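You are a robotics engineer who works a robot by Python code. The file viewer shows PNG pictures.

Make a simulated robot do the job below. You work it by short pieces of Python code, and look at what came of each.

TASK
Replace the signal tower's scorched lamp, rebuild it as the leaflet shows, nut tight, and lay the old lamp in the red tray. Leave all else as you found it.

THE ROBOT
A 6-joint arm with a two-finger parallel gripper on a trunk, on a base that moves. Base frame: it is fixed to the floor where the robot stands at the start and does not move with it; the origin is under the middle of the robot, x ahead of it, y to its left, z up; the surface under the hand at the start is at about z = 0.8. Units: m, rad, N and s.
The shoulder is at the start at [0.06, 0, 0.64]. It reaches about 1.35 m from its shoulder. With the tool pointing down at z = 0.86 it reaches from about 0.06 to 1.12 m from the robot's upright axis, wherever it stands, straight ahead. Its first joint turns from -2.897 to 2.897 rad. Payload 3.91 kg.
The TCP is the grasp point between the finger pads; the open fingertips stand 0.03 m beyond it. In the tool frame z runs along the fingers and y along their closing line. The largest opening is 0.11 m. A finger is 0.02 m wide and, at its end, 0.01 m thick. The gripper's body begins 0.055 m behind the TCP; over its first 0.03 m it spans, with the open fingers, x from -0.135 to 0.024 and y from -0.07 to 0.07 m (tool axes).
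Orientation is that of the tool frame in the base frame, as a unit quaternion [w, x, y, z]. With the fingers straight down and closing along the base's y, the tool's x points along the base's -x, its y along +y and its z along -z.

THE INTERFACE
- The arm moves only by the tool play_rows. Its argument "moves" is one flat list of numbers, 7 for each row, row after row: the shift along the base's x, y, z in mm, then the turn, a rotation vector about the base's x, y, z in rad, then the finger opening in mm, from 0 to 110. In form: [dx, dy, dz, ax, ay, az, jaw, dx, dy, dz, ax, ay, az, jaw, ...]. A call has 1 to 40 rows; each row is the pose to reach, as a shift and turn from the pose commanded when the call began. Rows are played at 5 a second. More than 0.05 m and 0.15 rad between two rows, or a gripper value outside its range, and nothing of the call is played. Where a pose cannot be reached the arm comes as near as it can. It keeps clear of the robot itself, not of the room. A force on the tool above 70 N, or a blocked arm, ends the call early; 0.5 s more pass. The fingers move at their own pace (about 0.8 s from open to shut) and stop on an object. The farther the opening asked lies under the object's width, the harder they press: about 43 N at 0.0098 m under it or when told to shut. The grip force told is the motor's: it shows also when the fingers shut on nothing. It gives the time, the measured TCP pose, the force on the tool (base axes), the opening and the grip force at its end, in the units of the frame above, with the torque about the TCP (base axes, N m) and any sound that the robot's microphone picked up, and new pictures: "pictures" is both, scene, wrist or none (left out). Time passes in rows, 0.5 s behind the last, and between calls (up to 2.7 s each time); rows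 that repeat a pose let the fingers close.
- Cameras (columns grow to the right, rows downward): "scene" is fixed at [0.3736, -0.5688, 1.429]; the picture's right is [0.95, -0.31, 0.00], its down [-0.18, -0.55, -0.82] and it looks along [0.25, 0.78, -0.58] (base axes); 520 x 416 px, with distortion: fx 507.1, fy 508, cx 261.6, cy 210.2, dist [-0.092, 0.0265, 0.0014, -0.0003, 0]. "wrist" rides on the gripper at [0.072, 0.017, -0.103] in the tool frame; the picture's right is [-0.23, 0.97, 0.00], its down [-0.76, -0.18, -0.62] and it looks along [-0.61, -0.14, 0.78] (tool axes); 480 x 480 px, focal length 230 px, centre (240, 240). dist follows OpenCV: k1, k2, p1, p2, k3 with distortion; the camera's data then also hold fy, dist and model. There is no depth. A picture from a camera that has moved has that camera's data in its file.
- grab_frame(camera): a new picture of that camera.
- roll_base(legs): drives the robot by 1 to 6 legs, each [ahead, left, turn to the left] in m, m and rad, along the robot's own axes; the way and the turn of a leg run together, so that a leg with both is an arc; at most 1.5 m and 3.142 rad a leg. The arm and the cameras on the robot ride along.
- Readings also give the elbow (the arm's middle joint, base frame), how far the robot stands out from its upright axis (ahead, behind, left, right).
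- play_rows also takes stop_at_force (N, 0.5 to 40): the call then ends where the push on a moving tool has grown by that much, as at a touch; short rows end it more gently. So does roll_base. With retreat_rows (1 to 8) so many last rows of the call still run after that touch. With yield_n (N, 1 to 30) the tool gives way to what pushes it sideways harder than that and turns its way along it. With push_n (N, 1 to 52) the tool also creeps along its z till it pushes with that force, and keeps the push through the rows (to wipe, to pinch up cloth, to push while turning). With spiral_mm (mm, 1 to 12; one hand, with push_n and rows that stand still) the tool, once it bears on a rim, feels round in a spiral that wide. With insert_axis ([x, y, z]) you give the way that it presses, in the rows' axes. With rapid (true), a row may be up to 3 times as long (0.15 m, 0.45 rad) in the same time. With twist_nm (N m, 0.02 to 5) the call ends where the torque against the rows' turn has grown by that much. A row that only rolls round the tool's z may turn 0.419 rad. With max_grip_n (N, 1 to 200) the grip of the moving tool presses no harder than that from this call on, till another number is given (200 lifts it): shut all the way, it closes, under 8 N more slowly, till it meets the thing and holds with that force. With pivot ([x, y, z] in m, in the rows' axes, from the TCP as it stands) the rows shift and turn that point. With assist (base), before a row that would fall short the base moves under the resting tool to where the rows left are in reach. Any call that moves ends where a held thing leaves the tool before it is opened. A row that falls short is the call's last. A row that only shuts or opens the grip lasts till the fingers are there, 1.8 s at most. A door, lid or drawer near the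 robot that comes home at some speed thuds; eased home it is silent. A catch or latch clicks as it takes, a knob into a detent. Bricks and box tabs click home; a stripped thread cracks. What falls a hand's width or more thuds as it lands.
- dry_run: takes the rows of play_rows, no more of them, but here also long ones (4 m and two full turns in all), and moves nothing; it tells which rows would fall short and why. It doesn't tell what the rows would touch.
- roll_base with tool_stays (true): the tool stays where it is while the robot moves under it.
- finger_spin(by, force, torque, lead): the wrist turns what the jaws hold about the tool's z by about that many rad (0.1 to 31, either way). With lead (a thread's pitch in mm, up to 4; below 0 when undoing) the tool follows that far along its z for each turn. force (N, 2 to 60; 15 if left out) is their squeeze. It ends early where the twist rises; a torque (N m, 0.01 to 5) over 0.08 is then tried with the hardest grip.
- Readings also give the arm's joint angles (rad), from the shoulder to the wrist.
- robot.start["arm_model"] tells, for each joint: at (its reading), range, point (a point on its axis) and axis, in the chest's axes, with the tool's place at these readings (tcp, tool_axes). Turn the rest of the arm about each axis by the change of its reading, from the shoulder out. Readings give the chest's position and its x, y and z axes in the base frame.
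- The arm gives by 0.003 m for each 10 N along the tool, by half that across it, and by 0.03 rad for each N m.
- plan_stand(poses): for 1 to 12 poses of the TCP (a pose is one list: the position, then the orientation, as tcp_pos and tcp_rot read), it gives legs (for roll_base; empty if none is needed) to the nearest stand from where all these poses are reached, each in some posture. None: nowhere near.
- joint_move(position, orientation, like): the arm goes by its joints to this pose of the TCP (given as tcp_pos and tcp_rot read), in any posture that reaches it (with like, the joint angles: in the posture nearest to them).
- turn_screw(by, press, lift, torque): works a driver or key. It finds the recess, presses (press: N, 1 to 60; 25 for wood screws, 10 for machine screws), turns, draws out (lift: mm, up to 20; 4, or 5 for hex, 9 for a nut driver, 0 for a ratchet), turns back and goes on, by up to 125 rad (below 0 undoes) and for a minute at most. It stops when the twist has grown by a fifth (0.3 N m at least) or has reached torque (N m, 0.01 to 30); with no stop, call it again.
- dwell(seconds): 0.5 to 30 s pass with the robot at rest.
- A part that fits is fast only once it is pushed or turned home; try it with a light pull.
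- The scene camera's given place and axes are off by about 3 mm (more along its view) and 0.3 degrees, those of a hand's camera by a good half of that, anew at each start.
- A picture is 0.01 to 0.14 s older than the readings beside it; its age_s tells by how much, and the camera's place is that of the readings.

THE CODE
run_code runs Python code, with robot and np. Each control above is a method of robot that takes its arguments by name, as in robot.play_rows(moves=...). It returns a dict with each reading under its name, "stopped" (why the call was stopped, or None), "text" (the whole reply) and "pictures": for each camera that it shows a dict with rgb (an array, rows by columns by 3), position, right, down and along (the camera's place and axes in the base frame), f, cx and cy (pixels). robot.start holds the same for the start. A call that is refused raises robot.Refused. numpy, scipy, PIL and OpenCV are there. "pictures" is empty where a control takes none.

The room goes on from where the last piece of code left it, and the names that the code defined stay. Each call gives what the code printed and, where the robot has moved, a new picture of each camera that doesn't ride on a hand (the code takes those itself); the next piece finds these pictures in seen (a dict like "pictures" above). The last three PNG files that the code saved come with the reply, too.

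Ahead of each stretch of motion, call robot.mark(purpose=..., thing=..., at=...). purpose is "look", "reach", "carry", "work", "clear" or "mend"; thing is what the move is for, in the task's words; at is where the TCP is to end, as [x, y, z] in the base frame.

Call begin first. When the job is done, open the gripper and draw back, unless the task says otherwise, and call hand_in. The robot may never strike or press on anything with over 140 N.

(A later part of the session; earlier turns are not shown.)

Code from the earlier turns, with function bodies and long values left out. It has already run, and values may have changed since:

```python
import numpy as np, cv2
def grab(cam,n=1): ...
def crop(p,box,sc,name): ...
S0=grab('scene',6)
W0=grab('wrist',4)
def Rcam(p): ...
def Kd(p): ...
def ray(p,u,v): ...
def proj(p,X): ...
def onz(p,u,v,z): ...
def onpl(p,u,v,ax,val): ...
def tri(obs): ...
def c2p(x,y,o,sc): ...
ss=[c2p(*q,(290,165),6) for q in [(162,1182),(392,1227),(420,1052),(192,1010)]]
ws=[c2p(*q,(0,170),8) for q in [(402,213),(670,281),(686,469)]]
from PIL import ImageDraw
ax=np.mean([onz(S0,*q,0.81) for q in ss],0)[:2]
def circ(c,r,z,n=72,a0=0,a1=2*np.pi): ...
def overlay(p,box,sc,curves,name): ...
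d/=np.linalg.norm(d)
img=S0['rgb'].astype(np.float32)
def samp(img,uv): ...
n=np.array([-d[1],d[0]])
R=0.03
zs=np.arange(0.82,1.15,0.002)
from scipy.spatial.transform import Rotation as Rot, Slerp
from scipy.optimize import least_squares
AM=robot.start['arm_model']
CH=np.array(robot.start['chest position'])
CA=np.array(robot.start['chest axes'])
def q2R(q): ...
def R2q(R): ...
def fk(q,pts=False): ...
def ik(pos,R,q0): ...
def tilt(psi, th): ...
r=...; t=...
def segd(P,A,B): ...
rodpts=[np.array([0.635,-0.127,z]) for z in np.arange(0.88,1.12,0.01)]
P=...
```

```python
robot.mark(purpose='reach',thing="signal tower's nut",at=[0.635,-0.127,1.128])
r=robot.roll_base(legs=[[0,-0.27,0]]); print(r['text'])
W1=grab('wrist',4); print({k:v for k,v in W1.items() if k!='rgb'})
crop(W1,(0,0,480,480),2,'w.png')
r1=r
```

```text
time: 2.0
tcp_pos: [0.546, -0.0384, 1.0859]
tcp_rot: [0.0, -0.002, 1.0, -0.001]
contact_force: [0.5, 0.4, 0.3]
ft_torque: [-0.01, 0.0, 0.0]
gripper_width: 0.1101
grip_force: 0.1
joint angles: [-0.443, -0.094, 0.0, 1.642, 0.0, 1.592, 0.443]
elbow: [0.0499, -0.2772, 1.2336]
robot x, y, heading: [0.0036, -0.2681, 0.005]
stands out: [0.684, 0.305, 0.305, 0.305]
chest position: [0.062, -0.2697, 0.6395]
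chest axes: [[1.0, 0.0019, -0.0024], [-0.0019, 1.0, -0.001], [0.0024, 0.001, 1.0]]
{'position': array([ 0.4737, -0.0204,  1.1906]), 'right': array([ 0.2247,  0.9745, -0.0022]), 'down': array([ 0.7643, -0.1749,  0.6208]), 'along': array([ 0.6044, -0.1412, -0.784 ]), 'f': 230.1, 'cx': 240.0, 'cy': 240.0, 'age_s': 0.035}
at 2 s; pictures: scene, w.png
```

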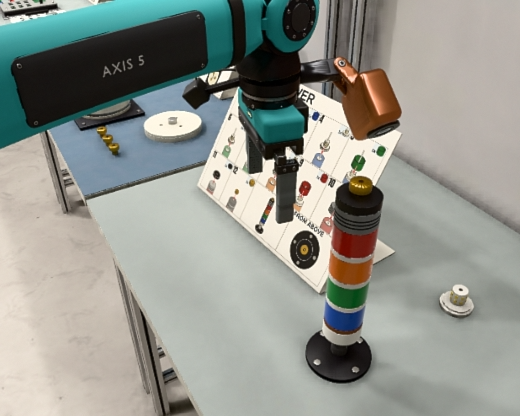

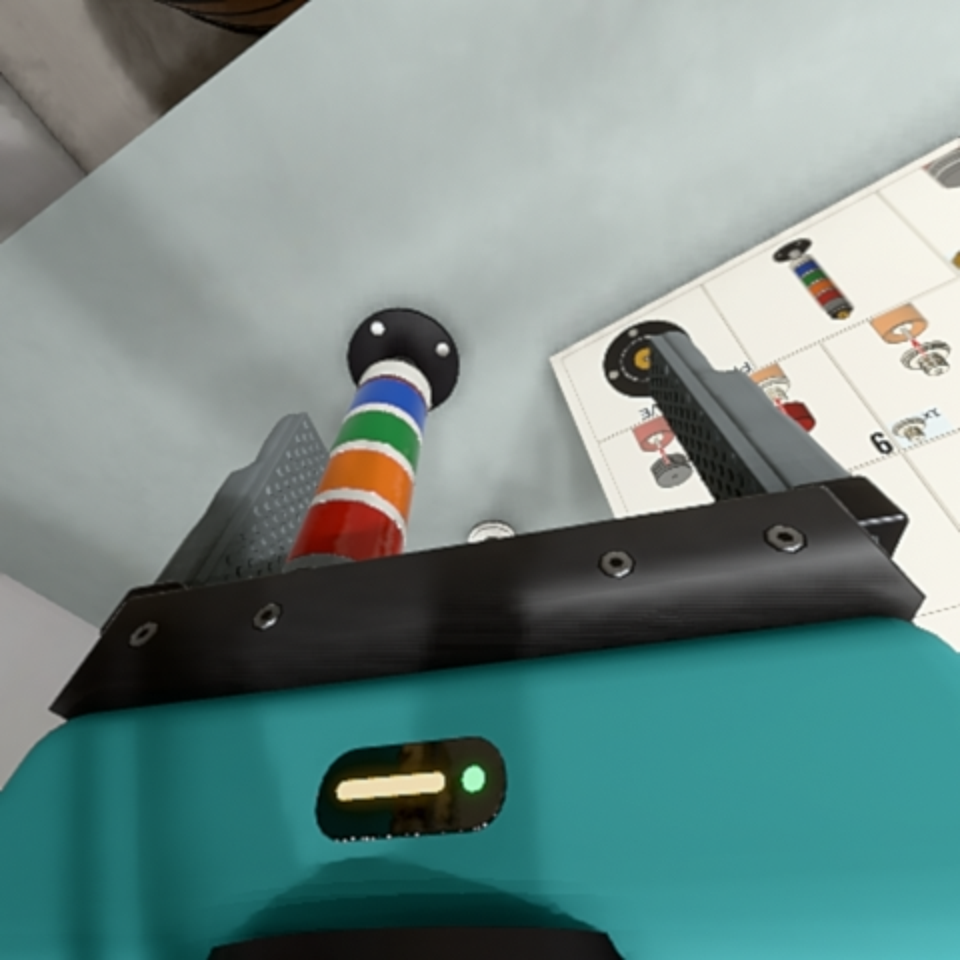

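```python
S1=grab('scene',4)
crop(W1,(130,140,260,300),8,'a.png')
crop(S1,(170,0,420,230),5,'b.png')
crop(W1,(270,150,380,260),8,'c.png')
```

```text
at 2 s; pictures: a.png, b.png, c.png
```

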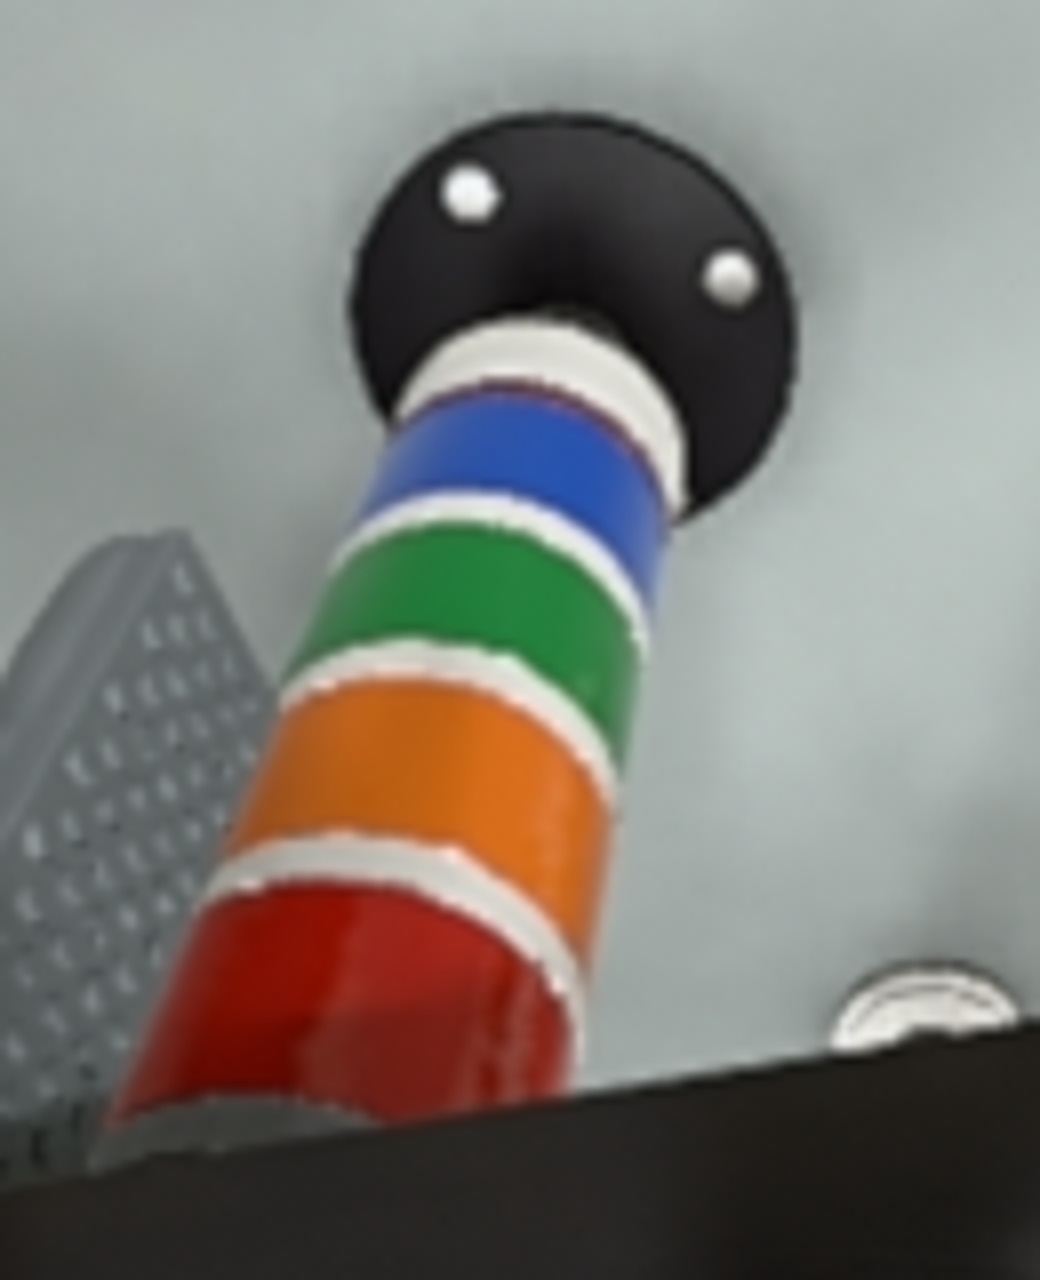

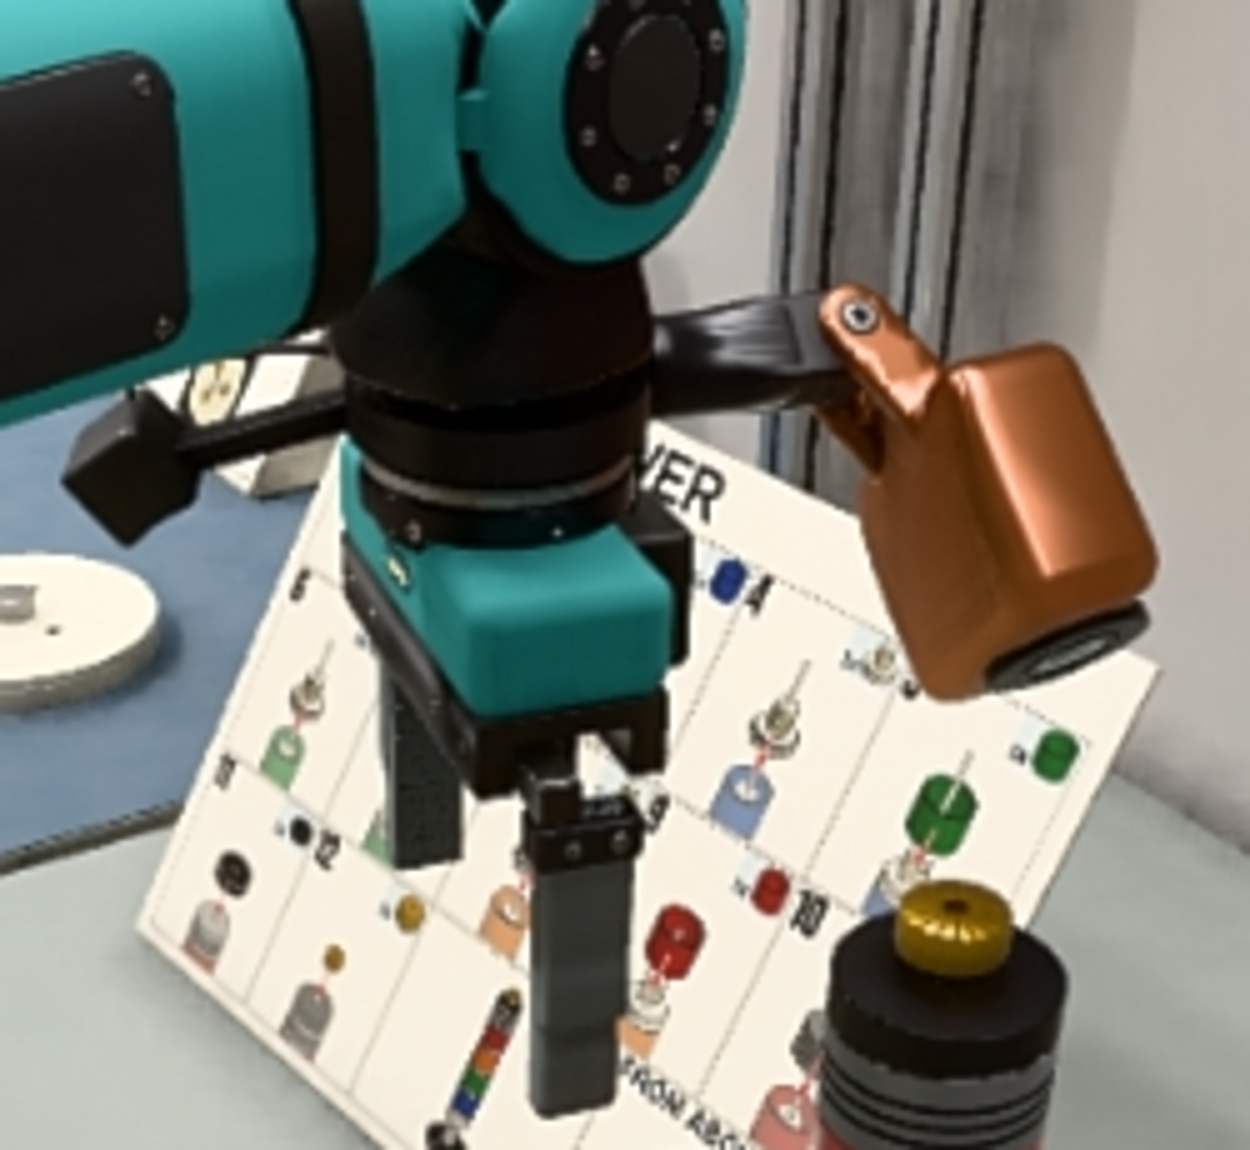

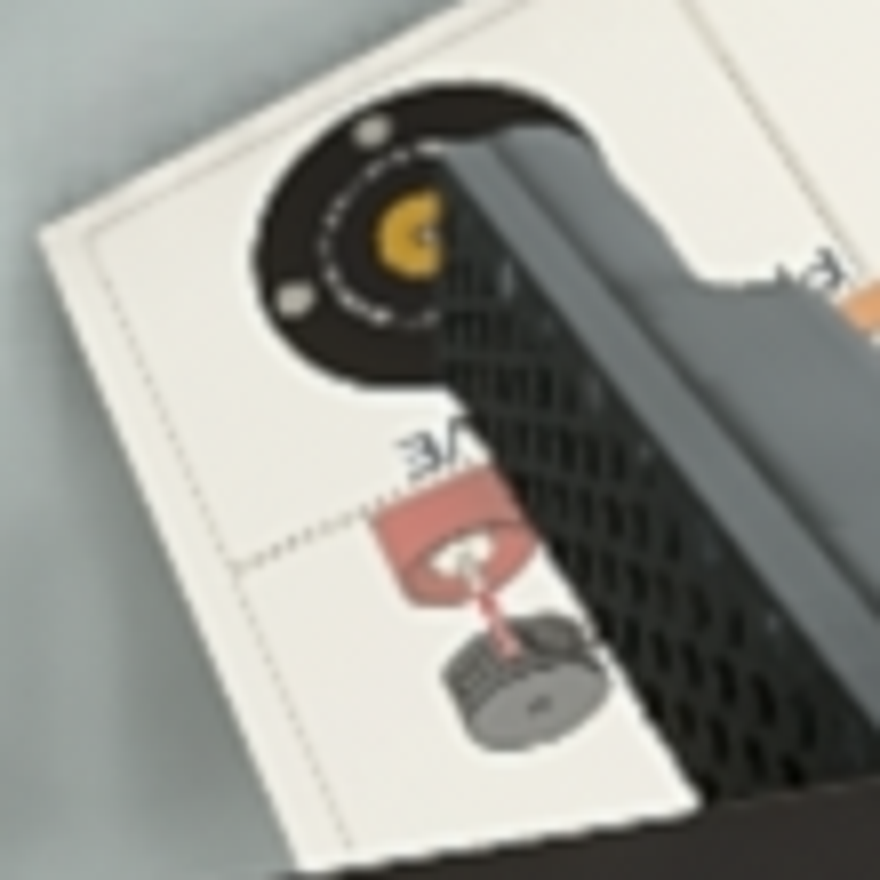

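```python
w1=[c2p(*q,(130,140),8) for q in [(470,193),(731,277)]]
for i in range(2): print(tri([(W0,*ws[i]),(W1,*w1[i])]))
print('leafR',tri([(W1,*c2p(37,232,(270,150),8)),(W0,*c2p(272,417,(0,0),2))]))
T0=np.array([0.5473,0.2310,1.0862]);T1=np.array([0.5470,-0.0384,1.0860])
def virt(p,T): q=dict(p);q['position']=p['position']-T;return q
for nm,a,b in [('copper screw',(901,53),(858,315)),('copper low',(1005,462),(945,700)),('copper top',(1085,77),(1050,347)),('lens right',(1200,365),(1148,612)),('lens left',(1037,425),(987,682)),('cam low',(152,292),(128,546)),('cam left',(85,220),(64,480)),('finger screw',(595,580),(574,849)),('finger screw2',(643,574),(621,840)),('near tip L',(578,893),(535,1117)),('near tip R',(662,885),(615,1106)),('far tip L',(470,697),(392,870))]:
    X,e=tri([(virt(S0,T0),*c2p(*a,(140,0),7)),(virt(S1,T1),*c2p(*b,(170,0),5))]); print(nm,'tool',X*[-1,1,-1],e)
# fingertip corners in wrist camera
for nm,P in [('L',(0.01,-0.055,0.03)),('R',(0.01,0.055,0.03))]:
    print(nm,proj(W1,T1+np.array(P)*[-1,1,-1]))
print(c2p(185,532,(130,140),8),c2p(440,147,(270,150),8))
```

```text
(array([ 0.5886, -0.136 ,  0.8124]), [array([-0.05, -0.04]), array([0.01, 0.07])])
(array([ 0.6184, -0.0882,  0.8117]), [array([-0.02,  0.  ]), array([-0.01,  0.01])])
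leafR (array([ 0.6497, -0.0001,  0.8056]), [array([0.03, 0.17]), array([-0.05, -0.15])])
copper screw tool [-0.0894 -0.0152 -0.1474] [array([-0.29,  0.47]), array([ 0.45, -0.54])]
copper low tool [-0.1042 -0.0491 -0.062 ] [array([-0.19,  0.26]), array([ 0.3 , -0.24])]
copper top tool [-0.1217 -0.047  -0.1473] [array([-0.2 ,  0.37]), array([ 0.33, -0.4 ])]
lens right tool [-0.1447 -0.0668 -0.087 ] [array([ 0.11, -0.1 ]), array([-0.13,  0.21])]
lens left tool [-0.1043 -0.0677 -0.0763] [array([-0.45,  0.55]), array([ 0.67, -0.63])]
cam low tool [ 0.0813  0.0013 -0.1054] [array([-0.23,  0.15]), array([ 0.34, -0.12])]
cam left tool [ 0.0941  0.0038 -0.1221] [array([-0.26,  0.16]), array([ 0.38, -0.13])]
finger screw tool [ 0.0021 -0.0812 -0.0577] [array([-0.29,  0.25]), array([ 0.43, -0.24])]
finger screw2 tool [-0.0089 -0.0808 -0.0577] [array([-0.2 ,  0.19]), array([ 0.3 , -0.16])]
near tip L tool [ 0.0073 -0.0738  0.0199] [array([-0.21,  0.17]), array([ 0.31, -0.12])]
near tip R tool [-0.0124 -0.0753  0.02  ] [array([-0.14,  0.14]), array([ 0.22, -0.08])]
far tip L tool [0.0062 0.0477 0.021 ] [array([-0.54,  0.35]), array([ 0.73, -0.35])]
L [[155.4534 206.5334]]
R [[323.9891 170.8328]]
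(152.625, 206.0) (324.5, 167.875)
at 2 s; pictures: none, as the robot has not moved
```

```python
cmd={'p':np.array([0.5470,-0.0384,1.0860]),'R':tilt(180,90),'j':110.}
LOG=[]
def plan(wps,v=0.04,w=0.12,blend=0.03,ramp=2.0,start=None):
    st=start or cmd
    P=[st['p']]+[np.array(a[0],float) for a in wps]; Rs=[st['R']]; J=[st['j']]; V=[]
    for a in wps:
        Rs.append(a[1] if len(a)>1 and a[1] is not None else Rs[-1]); J.append(a[2] if len(a)>2 and a[2] is not None else J[-1]); V.append(a[3] if len(a)>3 else v)
    n=len(P)-1; L=[np.linalg.norm(P[i+1]-P[i]) for i in range(n)]
    sl=Slerp(np.arange(n+1),Rot.concatenate(Rs)); u=np.linspace(0,n,n*200+1)
    X=np.stack([np.interp(u,np.arange(n+1),np.array(P)[:,k]) for k in range(3)],1)
    for i in range(1,n):
        b=min(blend,0.48*L[i-1],0.48*L[i])
        if b<1e-5: continue
        a0,a1=b/L[i-1],b/L[i]; A=P[i]+(P[i-1]-P[i])*a0;B=P[i]+(P[i+1]-P[i])*a1
        m=(u>i-a0)&(u<i+a1); t=np.where(u[m]<i,0.5*(u[m]-(i-a0))/a0,0.5+0.5*(u[m]-i)/a1)[:,None]
        X[m]=(1-t)**2*A+2*t*(1-t)*P[i]+t**2*B
    RR=sl(u); ds=np.linalg.norm(np.diff(X,axis=0),axis=1); da=(RR[1:]*RR[:-1].inv()).magnitude()
    vv=np.array(V)[np.minimum((u[:-1]+1e-9).astype(int),n-1)]
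    T=np.r_[0,np.cumsum(np.maximum(np.maximum(ds/vv,da/w),1e-6))]; tot=T[-1]
    ra=min(ramp,tot); N=max(1,int(np.ceil(tot+ra))); tt=np.linspace(0,N,N*50+1)
    sp=np.minimum(1,np.minimum(tt,N-tt)/max(ra,1e-6)); s=np.r_[0,np.cumsum((sp[1:]+sp[:-1])/2)]; s=s/s[-1]*tot
    uu=np.clip(np.interp(s[50::50],T,u),0,n); uu[-1]=n
    return [(np.array([np.interp(x,u,X[:,k]) for k in range(3)]),sl(x),float(np.interp(x,np.arange(n+1),J))) for x in uu]
def rows(pts):
    m=[]
    for p,R,j in pts: m+=list((p-cmd['p'])*1000)+list((R*cmd['R'].inv()).as_rotvec())+[j]
    return [float(x) for x in m]
def brief(r):
    R=q2R(r['tcp_rot']); 
    print('t',r['time'],'stop',r['stopped'],'tcp',r['tcp_pos'],'err mm',((np.array(r['tcp_pos'])-cmd['p'])*1000).round(1),'rot err',(R*cmd['R'].inv()).as_rotvec().round(3),'F',r['contact_force'],'T',r['ft_torque'],'w',r['gripper_width'],'g',r['grip_force'])
    for l in r['text'].split('\n'):
        if not l.startswith(('time','tcp_','contact_force','ft_torque','gripper_width','grip_force','elbow','robot x','stands out','chest')): print('   ',l)
def play(pts,hold=0,quiet=False,**kw):
    pts=list(pts)+[pts[-1]]*hold
    for i in range(0,len(pts),40):
        c=pts[i:i+40]; r=robot.play_rows(moves=rows(c),**kw)
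        if r['stopped']:
            cmd.update(p=np.array(r['tcp_pos']),R=q2R(r['tcp_rot']),j=c[-1][2]); brief(r); return r
        cmd.update(p=c[-1][0].copy(),R=c[-1][1],j=c[-1][2])
    LOG.append((cmd['p'].copy(),cmd['R'],r['tcp_pos'],r['tcp_rot']))
    if not quiet: brief(r)
    return r
AX=np.array([0.631,-0.128])
pts=plan([((0.565,-0.055,1.165),tilt(155,90),70),((*AX,1.172),tilt(125,90),50)],blend=0.05)
for p,R,j in pts: print(p,round(j))
r=play(pts)
W2=grab('wrist',4); print({k:v for k,v in W2.items() if k!='rgb'})
crop(W2,(0,0,480,480),2,'w.png')
```

```text
[ 0.5482 -0.0395  1.0914] 107
[ 0.552  -0.043   1.1077] 99
[ 0.5569 -0.0476  1.1294] 88
[ 0.5637 -0.0543  1.1476] 77
[ 0.5733 -0.0644  1.1601] 68
[ 0.5858 -0.0781  1.1667] 64
[ 0.6008 -0.0945  1.1688] 59
[ 0.6159 -0.1113  1.1704] 55
[ 0.6272 -0.1238  1.1716] 51
[ 0.631 -0.128  1.172] 50
t 5.7 stop None tcp [0.6302, -0.1299, 1.1732] err mm [-0.8 -1.9  1.2] rot err [ 0.002 -0.001  0.004] F [-0.7, 0.4, -0.7] T [0.02, 0.02, 0.01] w 0.0502 g 0.1
    joint angles: [-0.241, 0.012, 0.0, 1.368, 0.0, 1.758, 1.201]
    joints allow a turn about the tool's z of: [1.745, -4.014]
{'position': array([ 0.6006, -0.06  ,  1.2772]), 'right': array([0.927 , 0.3751, 0.0012]), 'down': array([ 0.2929, -0.7255,  0.6228]), 'along': array([ 0.2345, -0.5769, -0.7824]), 'f': 230.1, 'cx': 240.0, 'cy': 240.0, 'age_s': 0.052}
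at 6 s; pictures: scene, w.png
```

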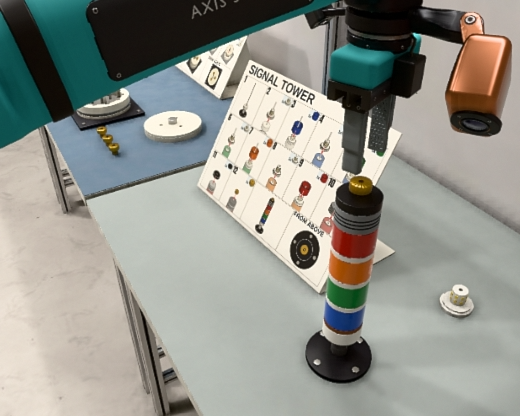

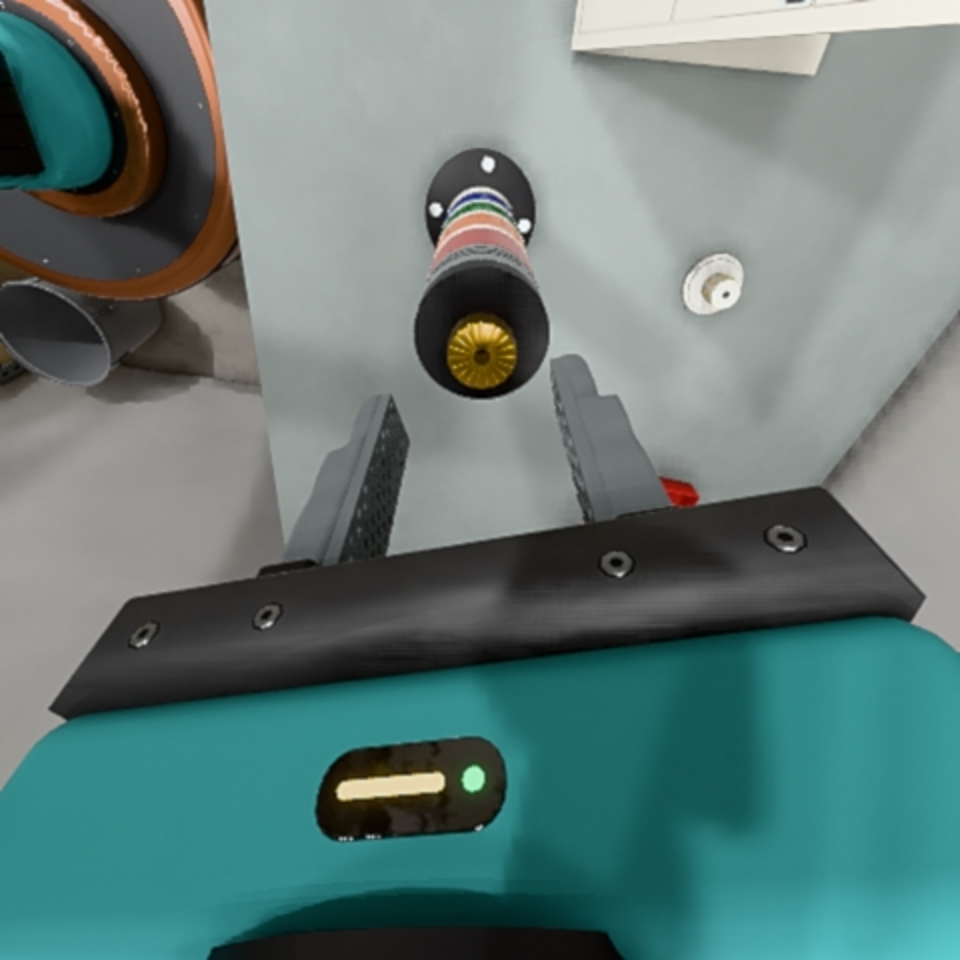

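```python
S2=grab('scene',4)
crop(W2,(185,65,305,225),8,'a.png')
crop(S2,(325,110,405,230),10,'b.png')
crop(W2,(310,115,390,265),8,'c.png')
```

```text
at 6 s; pictures: a.png, b.png, c.png
```

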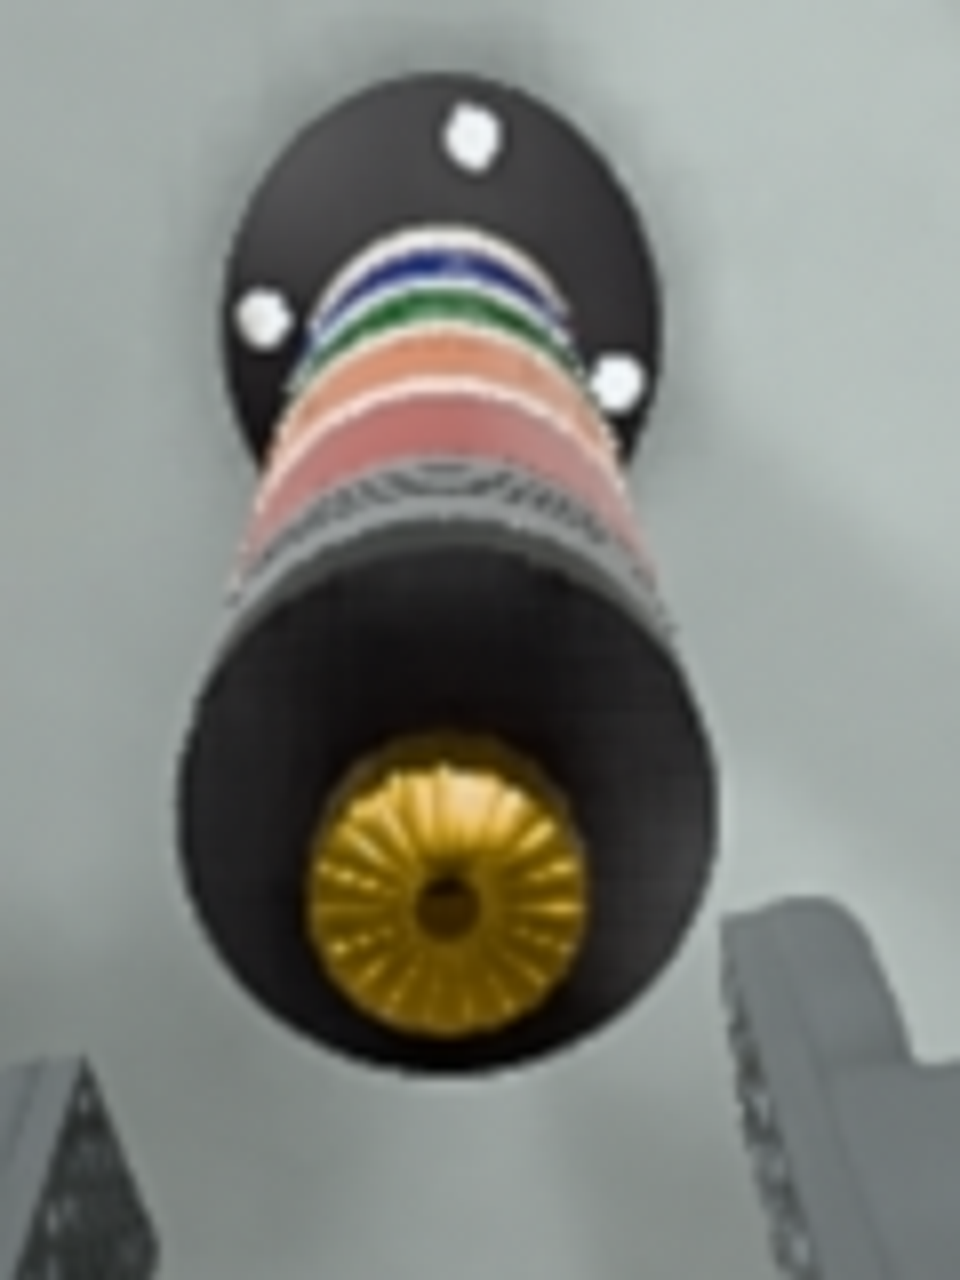

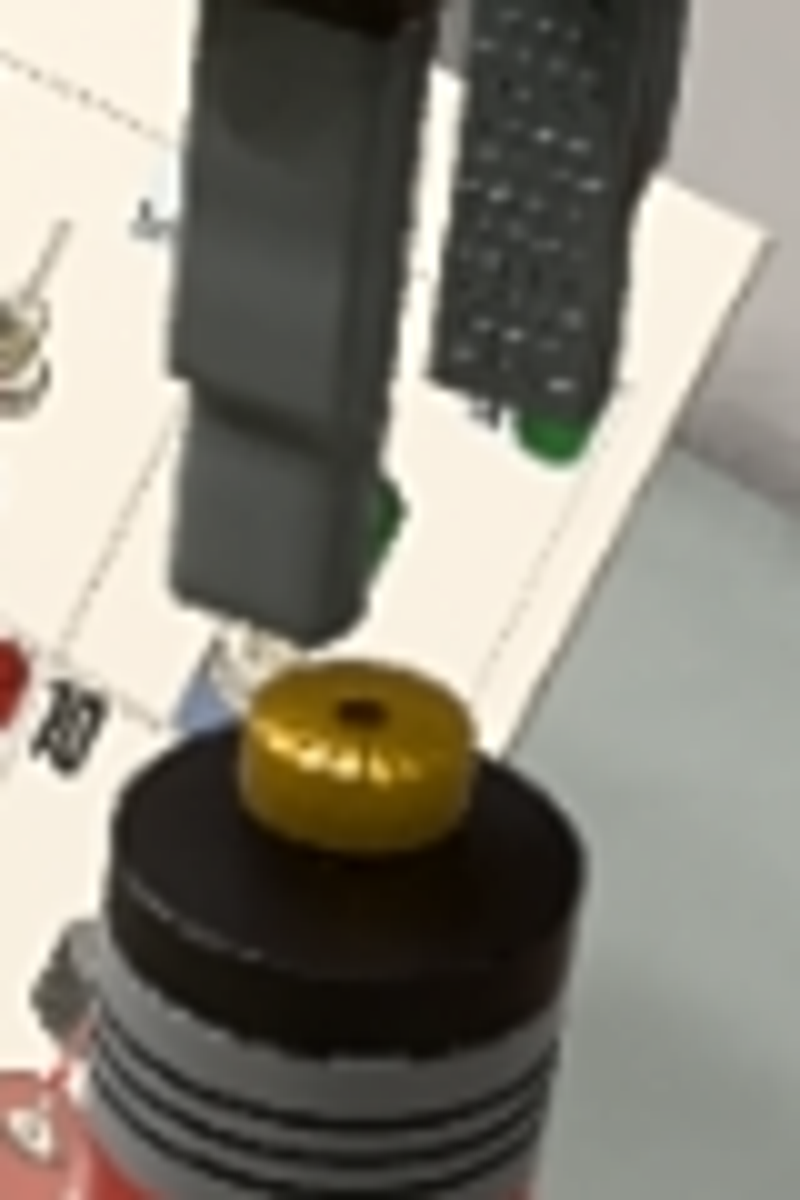

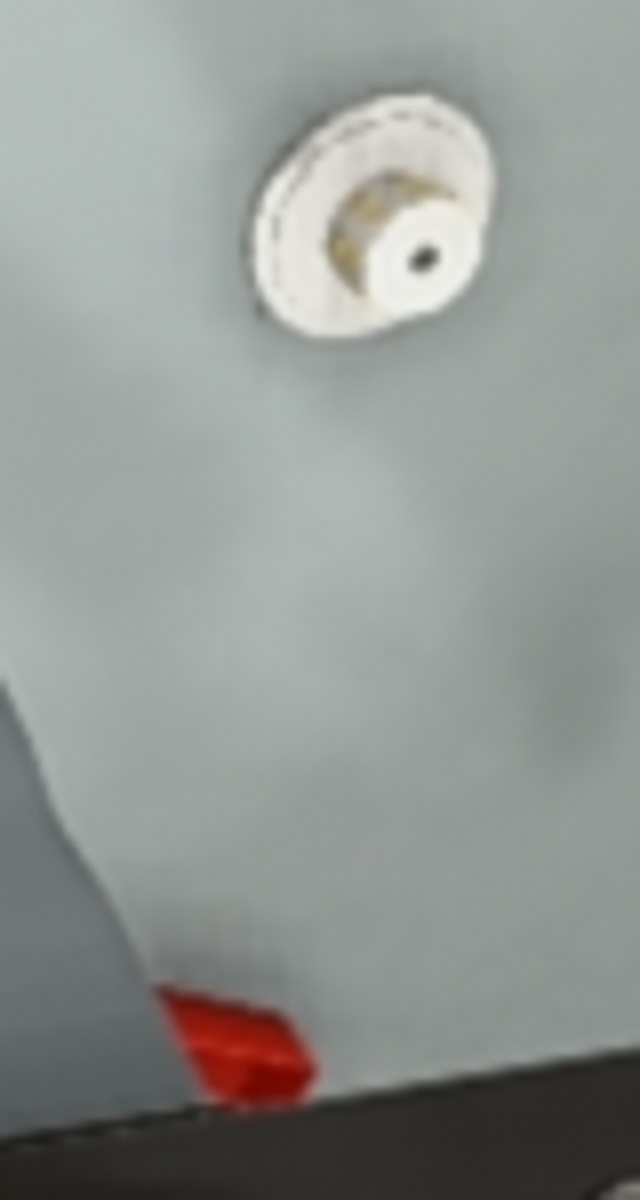

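```python
def camrel(p,T,R): return R.inv().apply(p['position']-T), (Rcam(p)@R.as_matrix())
for p,T,R in [(W0,np.array(robot.start['tcp_pos']),q2R(robot.start['tcp_rot'])),(W1,np.array(r1['tcp_pos']),q2R(r1['tcp_rot'])),(W1,T1,tilt(180,90)),(W2,cmd['p'],cmd['R']),(W2,np.array(r['tcp_pos']),q2R(r['tcp_rot']))]:
    a,b=camrel(p,T,R);print(a,b.ravel())
print(robot.grab_frame(camera='wrist').keys())
w2=[c2p(*q,(185,65),8) for q in [(264,319),(473,137),(617,383),(448,907)]]
for q in w2[:3]: print(onz(W2,*q,0.812))
print(onz(W2,*w2[3],1.114),onz(W2,*w2[3],1.118))
for i in range(2): print(tri([(W0,*ws[i]),(W1,*w1[i]),(W2,*w2[i])]))
print(tri([(W0,*ws[2]),(W2,*w2[2])]))
```

```text
[ 0.0746  0.0166 -0.1047] [-0.2287  0.9734  0.0013 -0.7627 -0.1785 -0.6216 -0.6049 -0.1431  0.7832]
[ 0.0722  0.0181 -0.1047] [-0.2286  0.9736  0.0003 -0.7636 -0.1792 -0.6204 -0.6038 -0.142   0.7843]
[ 0.0733  0.018  -0.1046] [-0.2247  0.9745  0.0022 -0.7643 -0.1749 -0.6208 -0.6044 -0.1412  0.784 ]
[ 0.0731  0.0141 -0.1052] [-0.2244  0.9745 -0.0012 -0.7623 -0.1762 -0.6228 -0.6071 -0.1388  0.7824]
[ 0.0743  0.0163 -0.1039] [-0.2284  0.9736  0.0003 -0.761  -0.1782 -0.6238 -0.6072 -0.1426  0.7816]
dict_keys(['stopped', 'text', 'taken', 'pictures'])
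[ 0.589  -0.1352  0.812 ]
[ 0.6188 -0.0875  0.812 ]
[ 0.6663 -0.1174  0.812 ]
[ 0.6276 -0.1253  1.114 ] [ 0.627  -0.1237  1.118 ]
(array([ 0.5886, -0.1355,  0.8127]), [array([0.05, 0.02]), array([0.23, 0.11]), array([-0.25,  0.14])])
(array([ 0.6185, -0.0879,  0.8119]), [array([0.11, 0.07]), array([0.18, 0.08]), array([-0.31,  0.15])])
(array([ 0.666 , -0.1173,  0.8135]), [array([0.01, 0.05]), array([-0.01, -0.01])])
at 6 s; pictures: none, as the robot has not moved
```

```python
from scipy.spatial.transform import Rotation as Rot
RCT=Rot.from_matrix(np.array([[-0.2286,0.9735,0.0006],[-0.7624,-0.1786,-0.6219],[-0.6053,-0.1426,0.783]])).as_matrix() # tool->cam
obsU=[(-0.05505,c2p(185,532,(130,140),8)),(0.05505,c2p(440,147,(270,150),8)),(-0.0251,c2p(83,1056,(185,65),8)),(0.0251,c2p(722,915,(185,65),8))]
def f(x):
    e=[]
    for y,uv in obsU:
        Y=RCT@(np.array([0.01,y+np.sign(y)*x[3],0.03])-x[:3]); e+=list(Y[:2]/Y[2]*230.1+240-np.array(uv))
    return e
o=least_squares(f,[0.072,0.017,-0.103,0]);print(o.x,o.fun)
def edge_pts(p,c,r,z,a0=0,a1=360,n=48,span=0.003,ch=None):
    img=p['rgb'].astype(np.float32);out=[]
    for a in np.radians(np.linspace(a0,a1,n,endpoint=False)):
        rr=np.linspace(r-span,r+span,41);P=np.c_[c[0]+rr*np.cos(a),c[1]+rr*np.sin(a),np.full(41,z)];uv=proj(p,P)
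        s=np.array([[ndi.map_coordinates(img[:,:,k],[uv[:,1],uv[:,0]],order=3,prefilter=False)] for k in range(3)])[:,0].T
        g=np.linalg.norm(np.diff(s,axis=0),axis=1); i=g.argmax(); lo,hi=max(0,i-6),min(40,i+7); wgt=np.maximum(g[lo:hi]-0.5*g[i],0)
        t=(np.arange(lo,hi)+.5)@wgt/wgt.sum(); out.append([np.interp(t,np.arange(41),uv[:,0]),np.interp(t,np.arange(41),uv[:,1])])
    return np.array(out)
import scipy.ndimage as ndi
def fitcirc(p,uv,z,c0,r0):
    P=np.array([onz(p,u,v,z)[:2] for u,v in uv])
    o=least_squares(lambda x:np.linalg.norm(P-x[:2],axis=1)-x[2],[*c0,r0],loss='soft_l1',f_scale=0.0002); return o.x,np.median(abs(o.fun))
AX=np.array([0.6275,-0.1264])
for z in (1.092,1.095,1.098):
    uv=edge_pts(W2,AX,0.0275,z,-180,30); print('cap',z,fitcirc(W2,uv,z,AX,0.0275))
for z in (1.108,1.111,1.114):
    uv=edge_pts(W2,AX,0.013,z,-180,30); print('nut',z,fitcirc(W2,uv,z,AX,0.013))
print('tcp by camera',W2['position']-Rcam(W2).T@RCT@o.x[:3])
print('spare',tri([(W2,*c2p(424,259,(310,115),8)),(S0,*c2p(428,236,(425,270),12))]), onz(W2,*c2p(424,259,(310,115),8),0.835))
print('tray',onz(W2,*c2p(283,1015,(310,115),8),0.80),onz(W2,*c2p(318,1070,(310,115),8),0.825),onz(W0,*c2p(203,1237,(0,170),8),0.825),onz(W0,*c2p(258,1168,(0,170),8),0.80))
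```

```text
[ 0.0722  0.0187 -0.1047  0.001 ] [-0.1093 -0.392   0.0494  0.3159 -0.0001 -0.105   0.0502  0.1363]
cap 1.092 (array([ 0.6282, -0.1269,  0.0279]), np.float64(6.12294720352402e-05))
cap 1.095 (array([ 0.6278, -0.1257,  0.0274]), np.float64(6.563052383796661e-05))
cap 1.098 (array([ 0.6273, -0.1247,  0.027 ]), np.float64(5.6398258940954654e-05))
nut 1.108 (array([ 0.6286, -0.1278,  0.0134]), np.float64(9.683208042943463e-05))
nut 1.111 (array([ 0.6281, -0.1267,  0.0131]), np.float64(9.424240998258046e-05))
nut 1.114 (array([ 0.6277, -0.1257,  0.0128]), np.float64(0.00016575058290971105))
tcp by camera [ 0.6272 -0.1298  1.1725]
spare (array([ 0.8657, -0.0972,  0.8399]), [array([2.5, 2.5]), array([-3.71,  1.58])]) [ 0.8613 -0.0958  0.835 ]
tray [ 1.0046 -0.3116  0.8   ] [ 1.0085 -0.3129  0.825 ] [ 0.9187 -0.4906  0.825 ] [ 0.9151 -0.4848  0.8   ]
at 6 s; pictures: none, as the robot has not moved
```

```python
CC=o.x[:3].copy()
def tcp_cam(p):
    R=Rcam(p).T@RCT; return p['position']-R@CC, Rot.from_matrix(R)
r=play(plan([((0.6318,-0.1242,1.150),None,42),((0.6318,-0.1242,1.127),None,36)],v=0.025))
W3=grab('wrist',3); S3=grab('scene',3); print(tcp_cam(W3)[0],(tcp_cam(W3)[1]*cmd['R'].inv()).as_rotvec())
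for z in (1.092,1.095):
    uv=edge_pts(W3,AX,0.0275,z,-110,0); print('cap',z,fitcirc(W3,uv,z,AX,0.0275))
overlay(W3,(170,130,310,280),7,[circ((0.628,-0.126),0.013,1.111),circ((0.628,-0.126),0.0275,1.094)],'a.png')
crop(S3,(325,130,405,230),10,'b.png')
```

```text
t 7.3 stop None tcp [0.632, -0.1249, 1.1279] err mm [ 0.2 -0.7  0.9] rot err [-0.004  0.005  0.004] F [0.3, 0.3, -0.6] T [-0.01, -0.01, 0.0] w 0.0359 g 0.1
    joint angles: [-0.248, 0.002, 0.0, 1.466, 0.0, 1.677, 1.206]
    joints allow a turn about the tool's z of: [1.745, -4.189]
[ 0.6293 -0.1247  1.1274] [-0.0007  0.0047  0.0058]
cap 1.092 (array([ 0.6281, -0.1269,  0.0277]), np.float64(7.79506342418277e-05))
cap 1.095 (array([ 0.6274, -0.1251,  0.0274]), np.float64(7.44220249056151e-05))
at 7 s; pictures: scene, a.png, b.png
```

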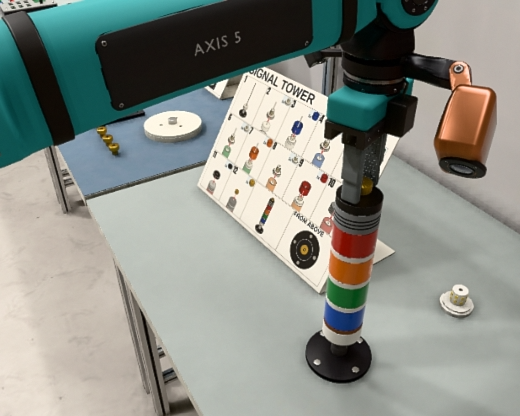

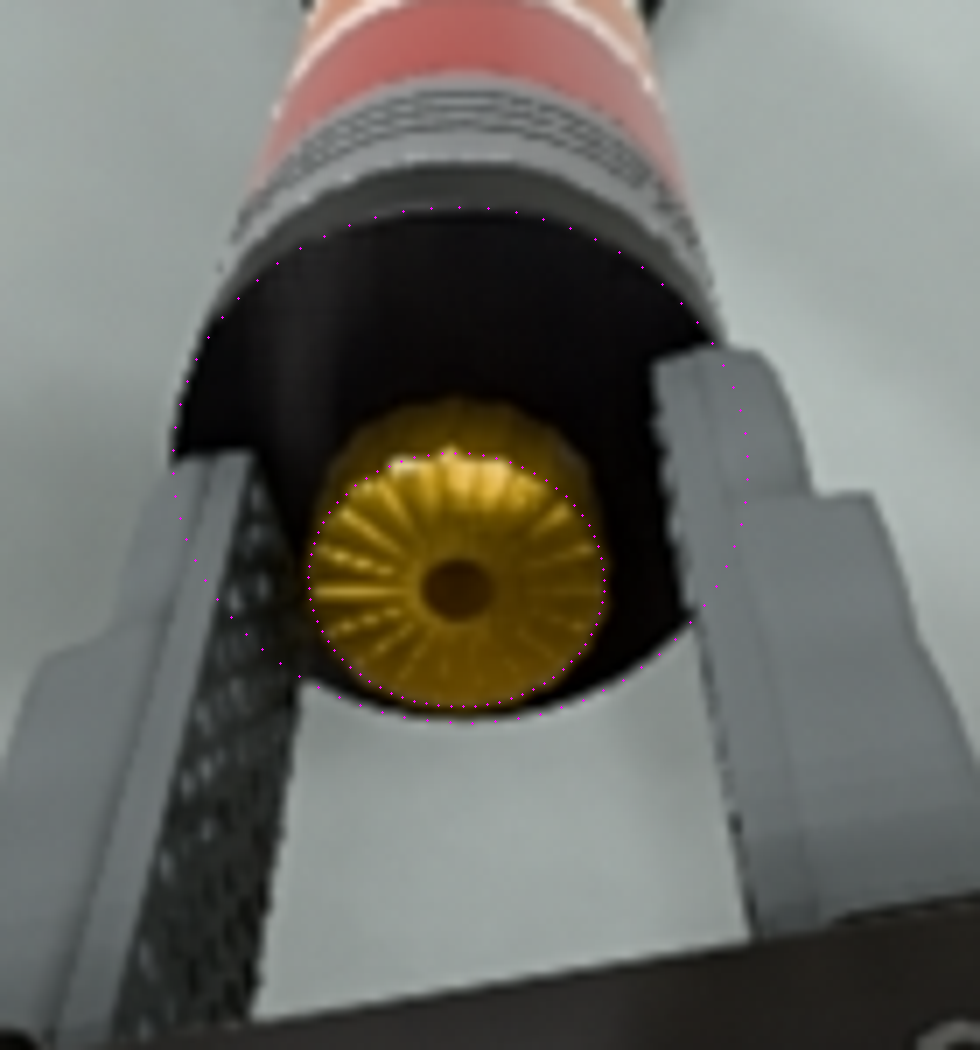

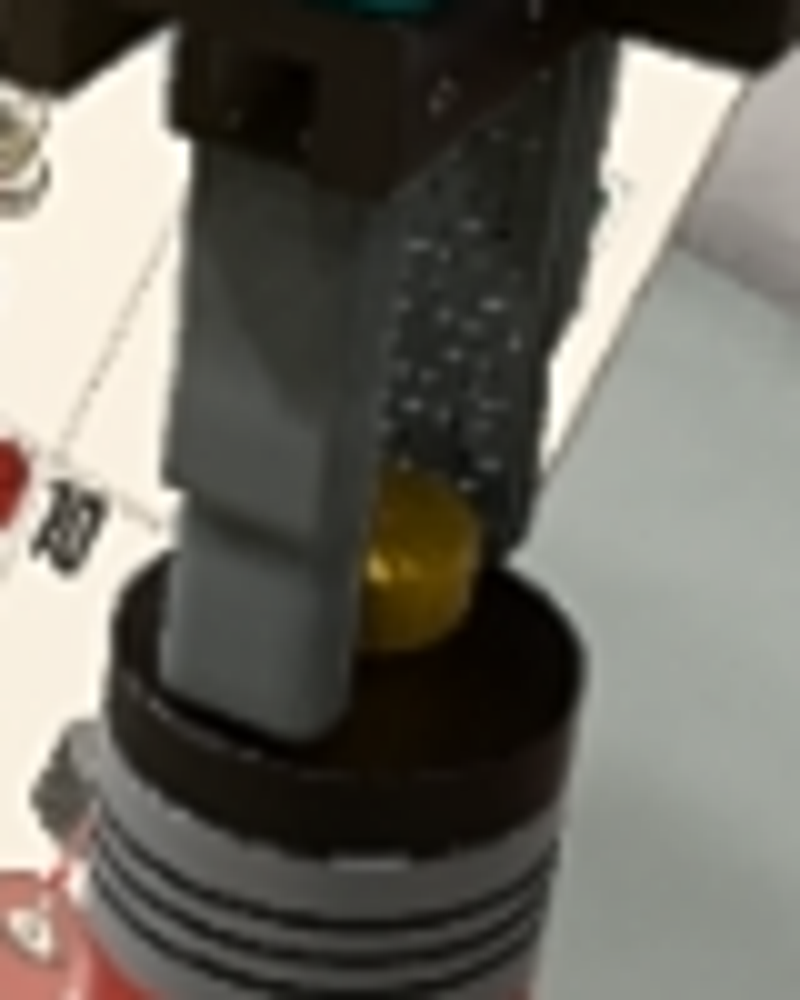

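```python
robot.mark(purpose='work',thing="signal tower's nut",at=[0.631,-0.126,1.135])
p=cmd['p']+[-0.001,-0.0016,0]
r=play([(p,cmd['R'],30),(p,cmd['R'],19)],hold=3)
W4=grab('wrist',2); print(tcp_cam(W4)[0])
```

```text
t 8.6 stop None tcp [0.6308, -0.1255, 1.1285] err mm [0.  0.3 1.5] rot err [-0.002  0.005  0.004] F [2.3, 2.7, 1.0] T [0.02, -0.05, -0.02] w 0.0249 g 26.1
    mean force: [1.66, 2.59, 1.0]
    joint angles: [-0.246, -0.002, 0.0, 1.468, 0.002, 1.676, 1.204]
    joints allow a turn about the tool's z of: [1.745, -4.189]
[ 0.6272 -0.126   1.1274]
at 9 s; pictures: scene
```

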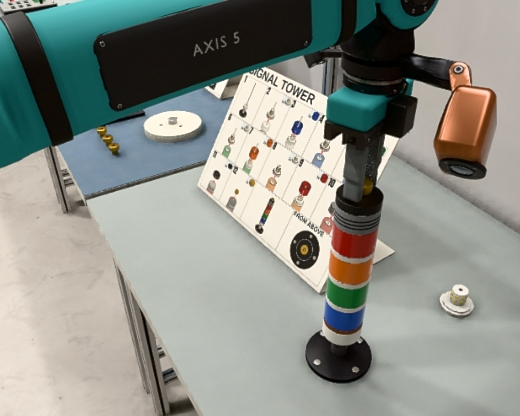

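```python
r=robot.finger_spin(by=-31,force=25,torque=1.0,lead=-1.0); print(r['text'])
W5=grab('wrist',3); S5=grab('scene',3); print(tcp_cam(W5)[0])
crop(W5,(170,130,310,280),7,'a.png')
crop(S5,(325,130,405,230),10,'b.png')
```

```text
time: 71.5
tcp_pos: [0.6305, -0.1266, 1.1303]
tcp_rot: [-0.003, 0.992, -0.127, 0.007]
contact_force: [0.2, -0.6, -0.1]
mean force: [0.03, 0.13, 0.17]
ft_torque: [0.0, 0.0, -0.02]
gripper_width: 0.0391
grip_force: 0.0
joint angles: [-0.246, -0.007, 0.0, 1.47, 0.0, 1.658, -2.639]
elbow: [0.101, -0.2598, 1.2331]
robot x, y, heading: [0.0036, -0.268, 0.005]
stands out: [0.723, 0.305, 0.305, 0.305]
chest position: [0.0623, -0.27, 0.6395]
chest axes: [[1.0, 0.002, -0.0029], [-0.002, 1.0, -0.0005], [0.0029, 0.0005, 1.0]]
fingers rolled: -16.406
strokes: 6
[ 0.6311 -0.1247  1.1303]
at 72 s; pictures: scene, a.png, b.png
```

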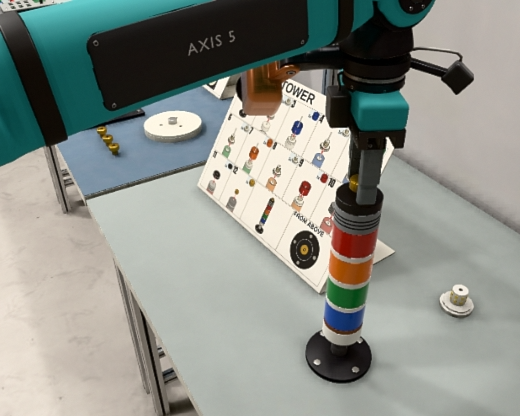

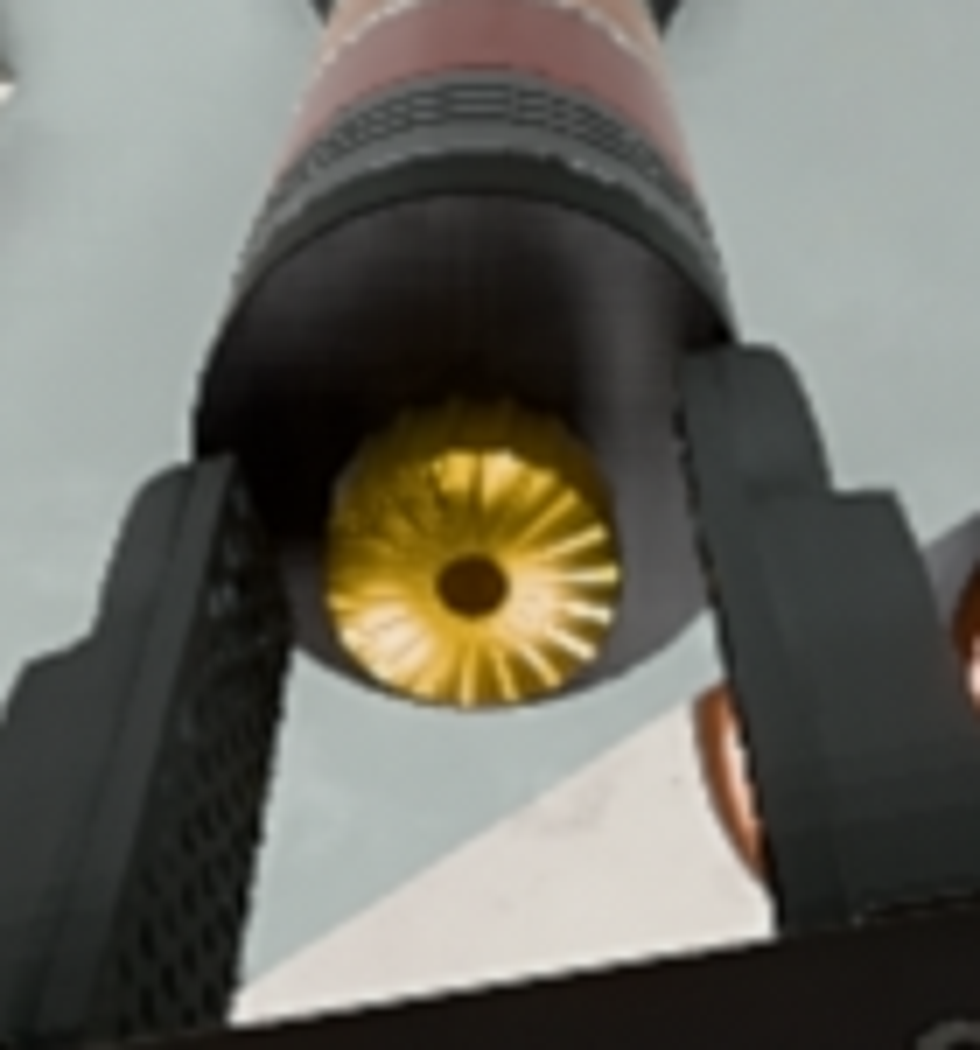

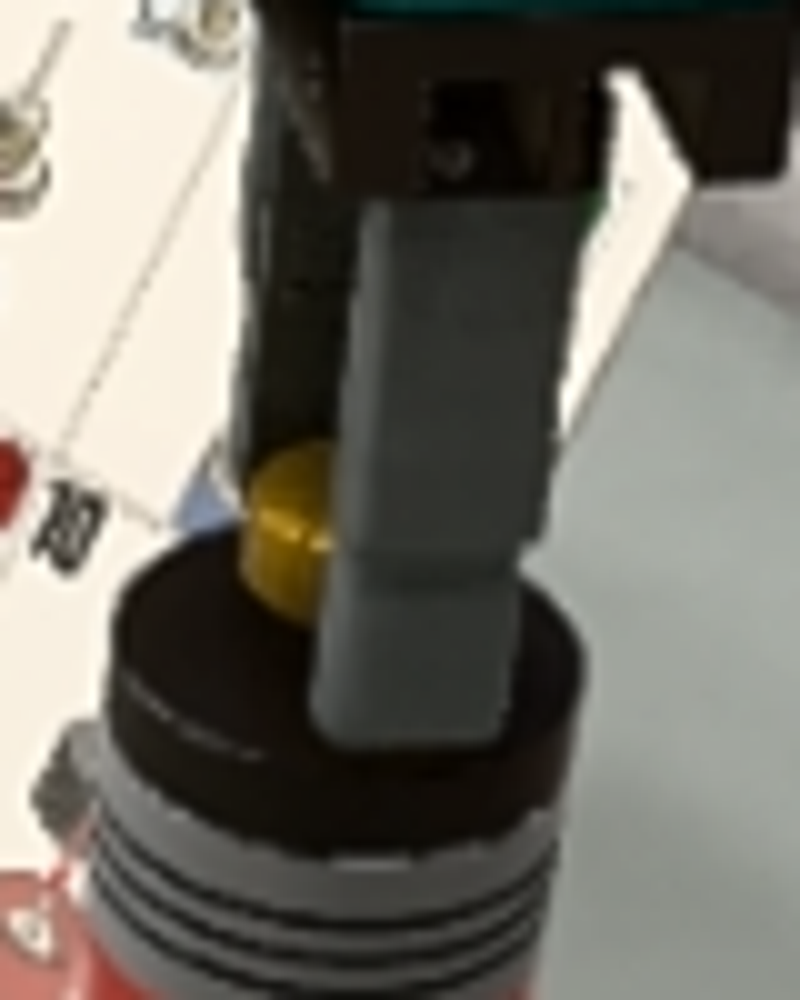

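```python
r=robot.finger_spin(by=-31,force=20,lead=-1.0); print(r['text'])
W6=grab('wrist',3); S6=grab('scene',3); print(tcp_cam(W6)[0])
crop(W6,(170,130,310,280),7,'a.png')
crop(S6,(325,130,405,230),10,'b.png')
```

```text
time: 135.3
tcp_pos: [0.6293, -0.128, 1.1314]
tcp_rot: [0.009, -0.524, 0.851, -0.004]
contact_force: [-0.3, 0.0, -0.4]
mean force: [0.0, 0.35, -0.02]
ft_torque: [0.03, 0.01, 0.02]
gripper_width: 0.0382
grip_force: 0.1
joint angles: [-0.246, -0.009, 0.0, 1.47, -0.002, 1.658, -0.855]
elbow: [0.0982, -0.262, 1.2315]
robot x, y, heading: [0.0036, -0.268, 0.005]
stands out: [0.763, 0.305, 0.305, 0.305]
chest position: [0.0623, -0.27, 0.6395]
chest axes: [[1.0, 0.002, -0.0029], [-0.002, 1.0, -0.0005], [0.0029, 0.0005, 1.0]]
fingers rolled: -10.734
strokes: 6
[ 0.6302 -0.1279  1.1332]
at 135 s; pictures: scene, a.png, b.png
```

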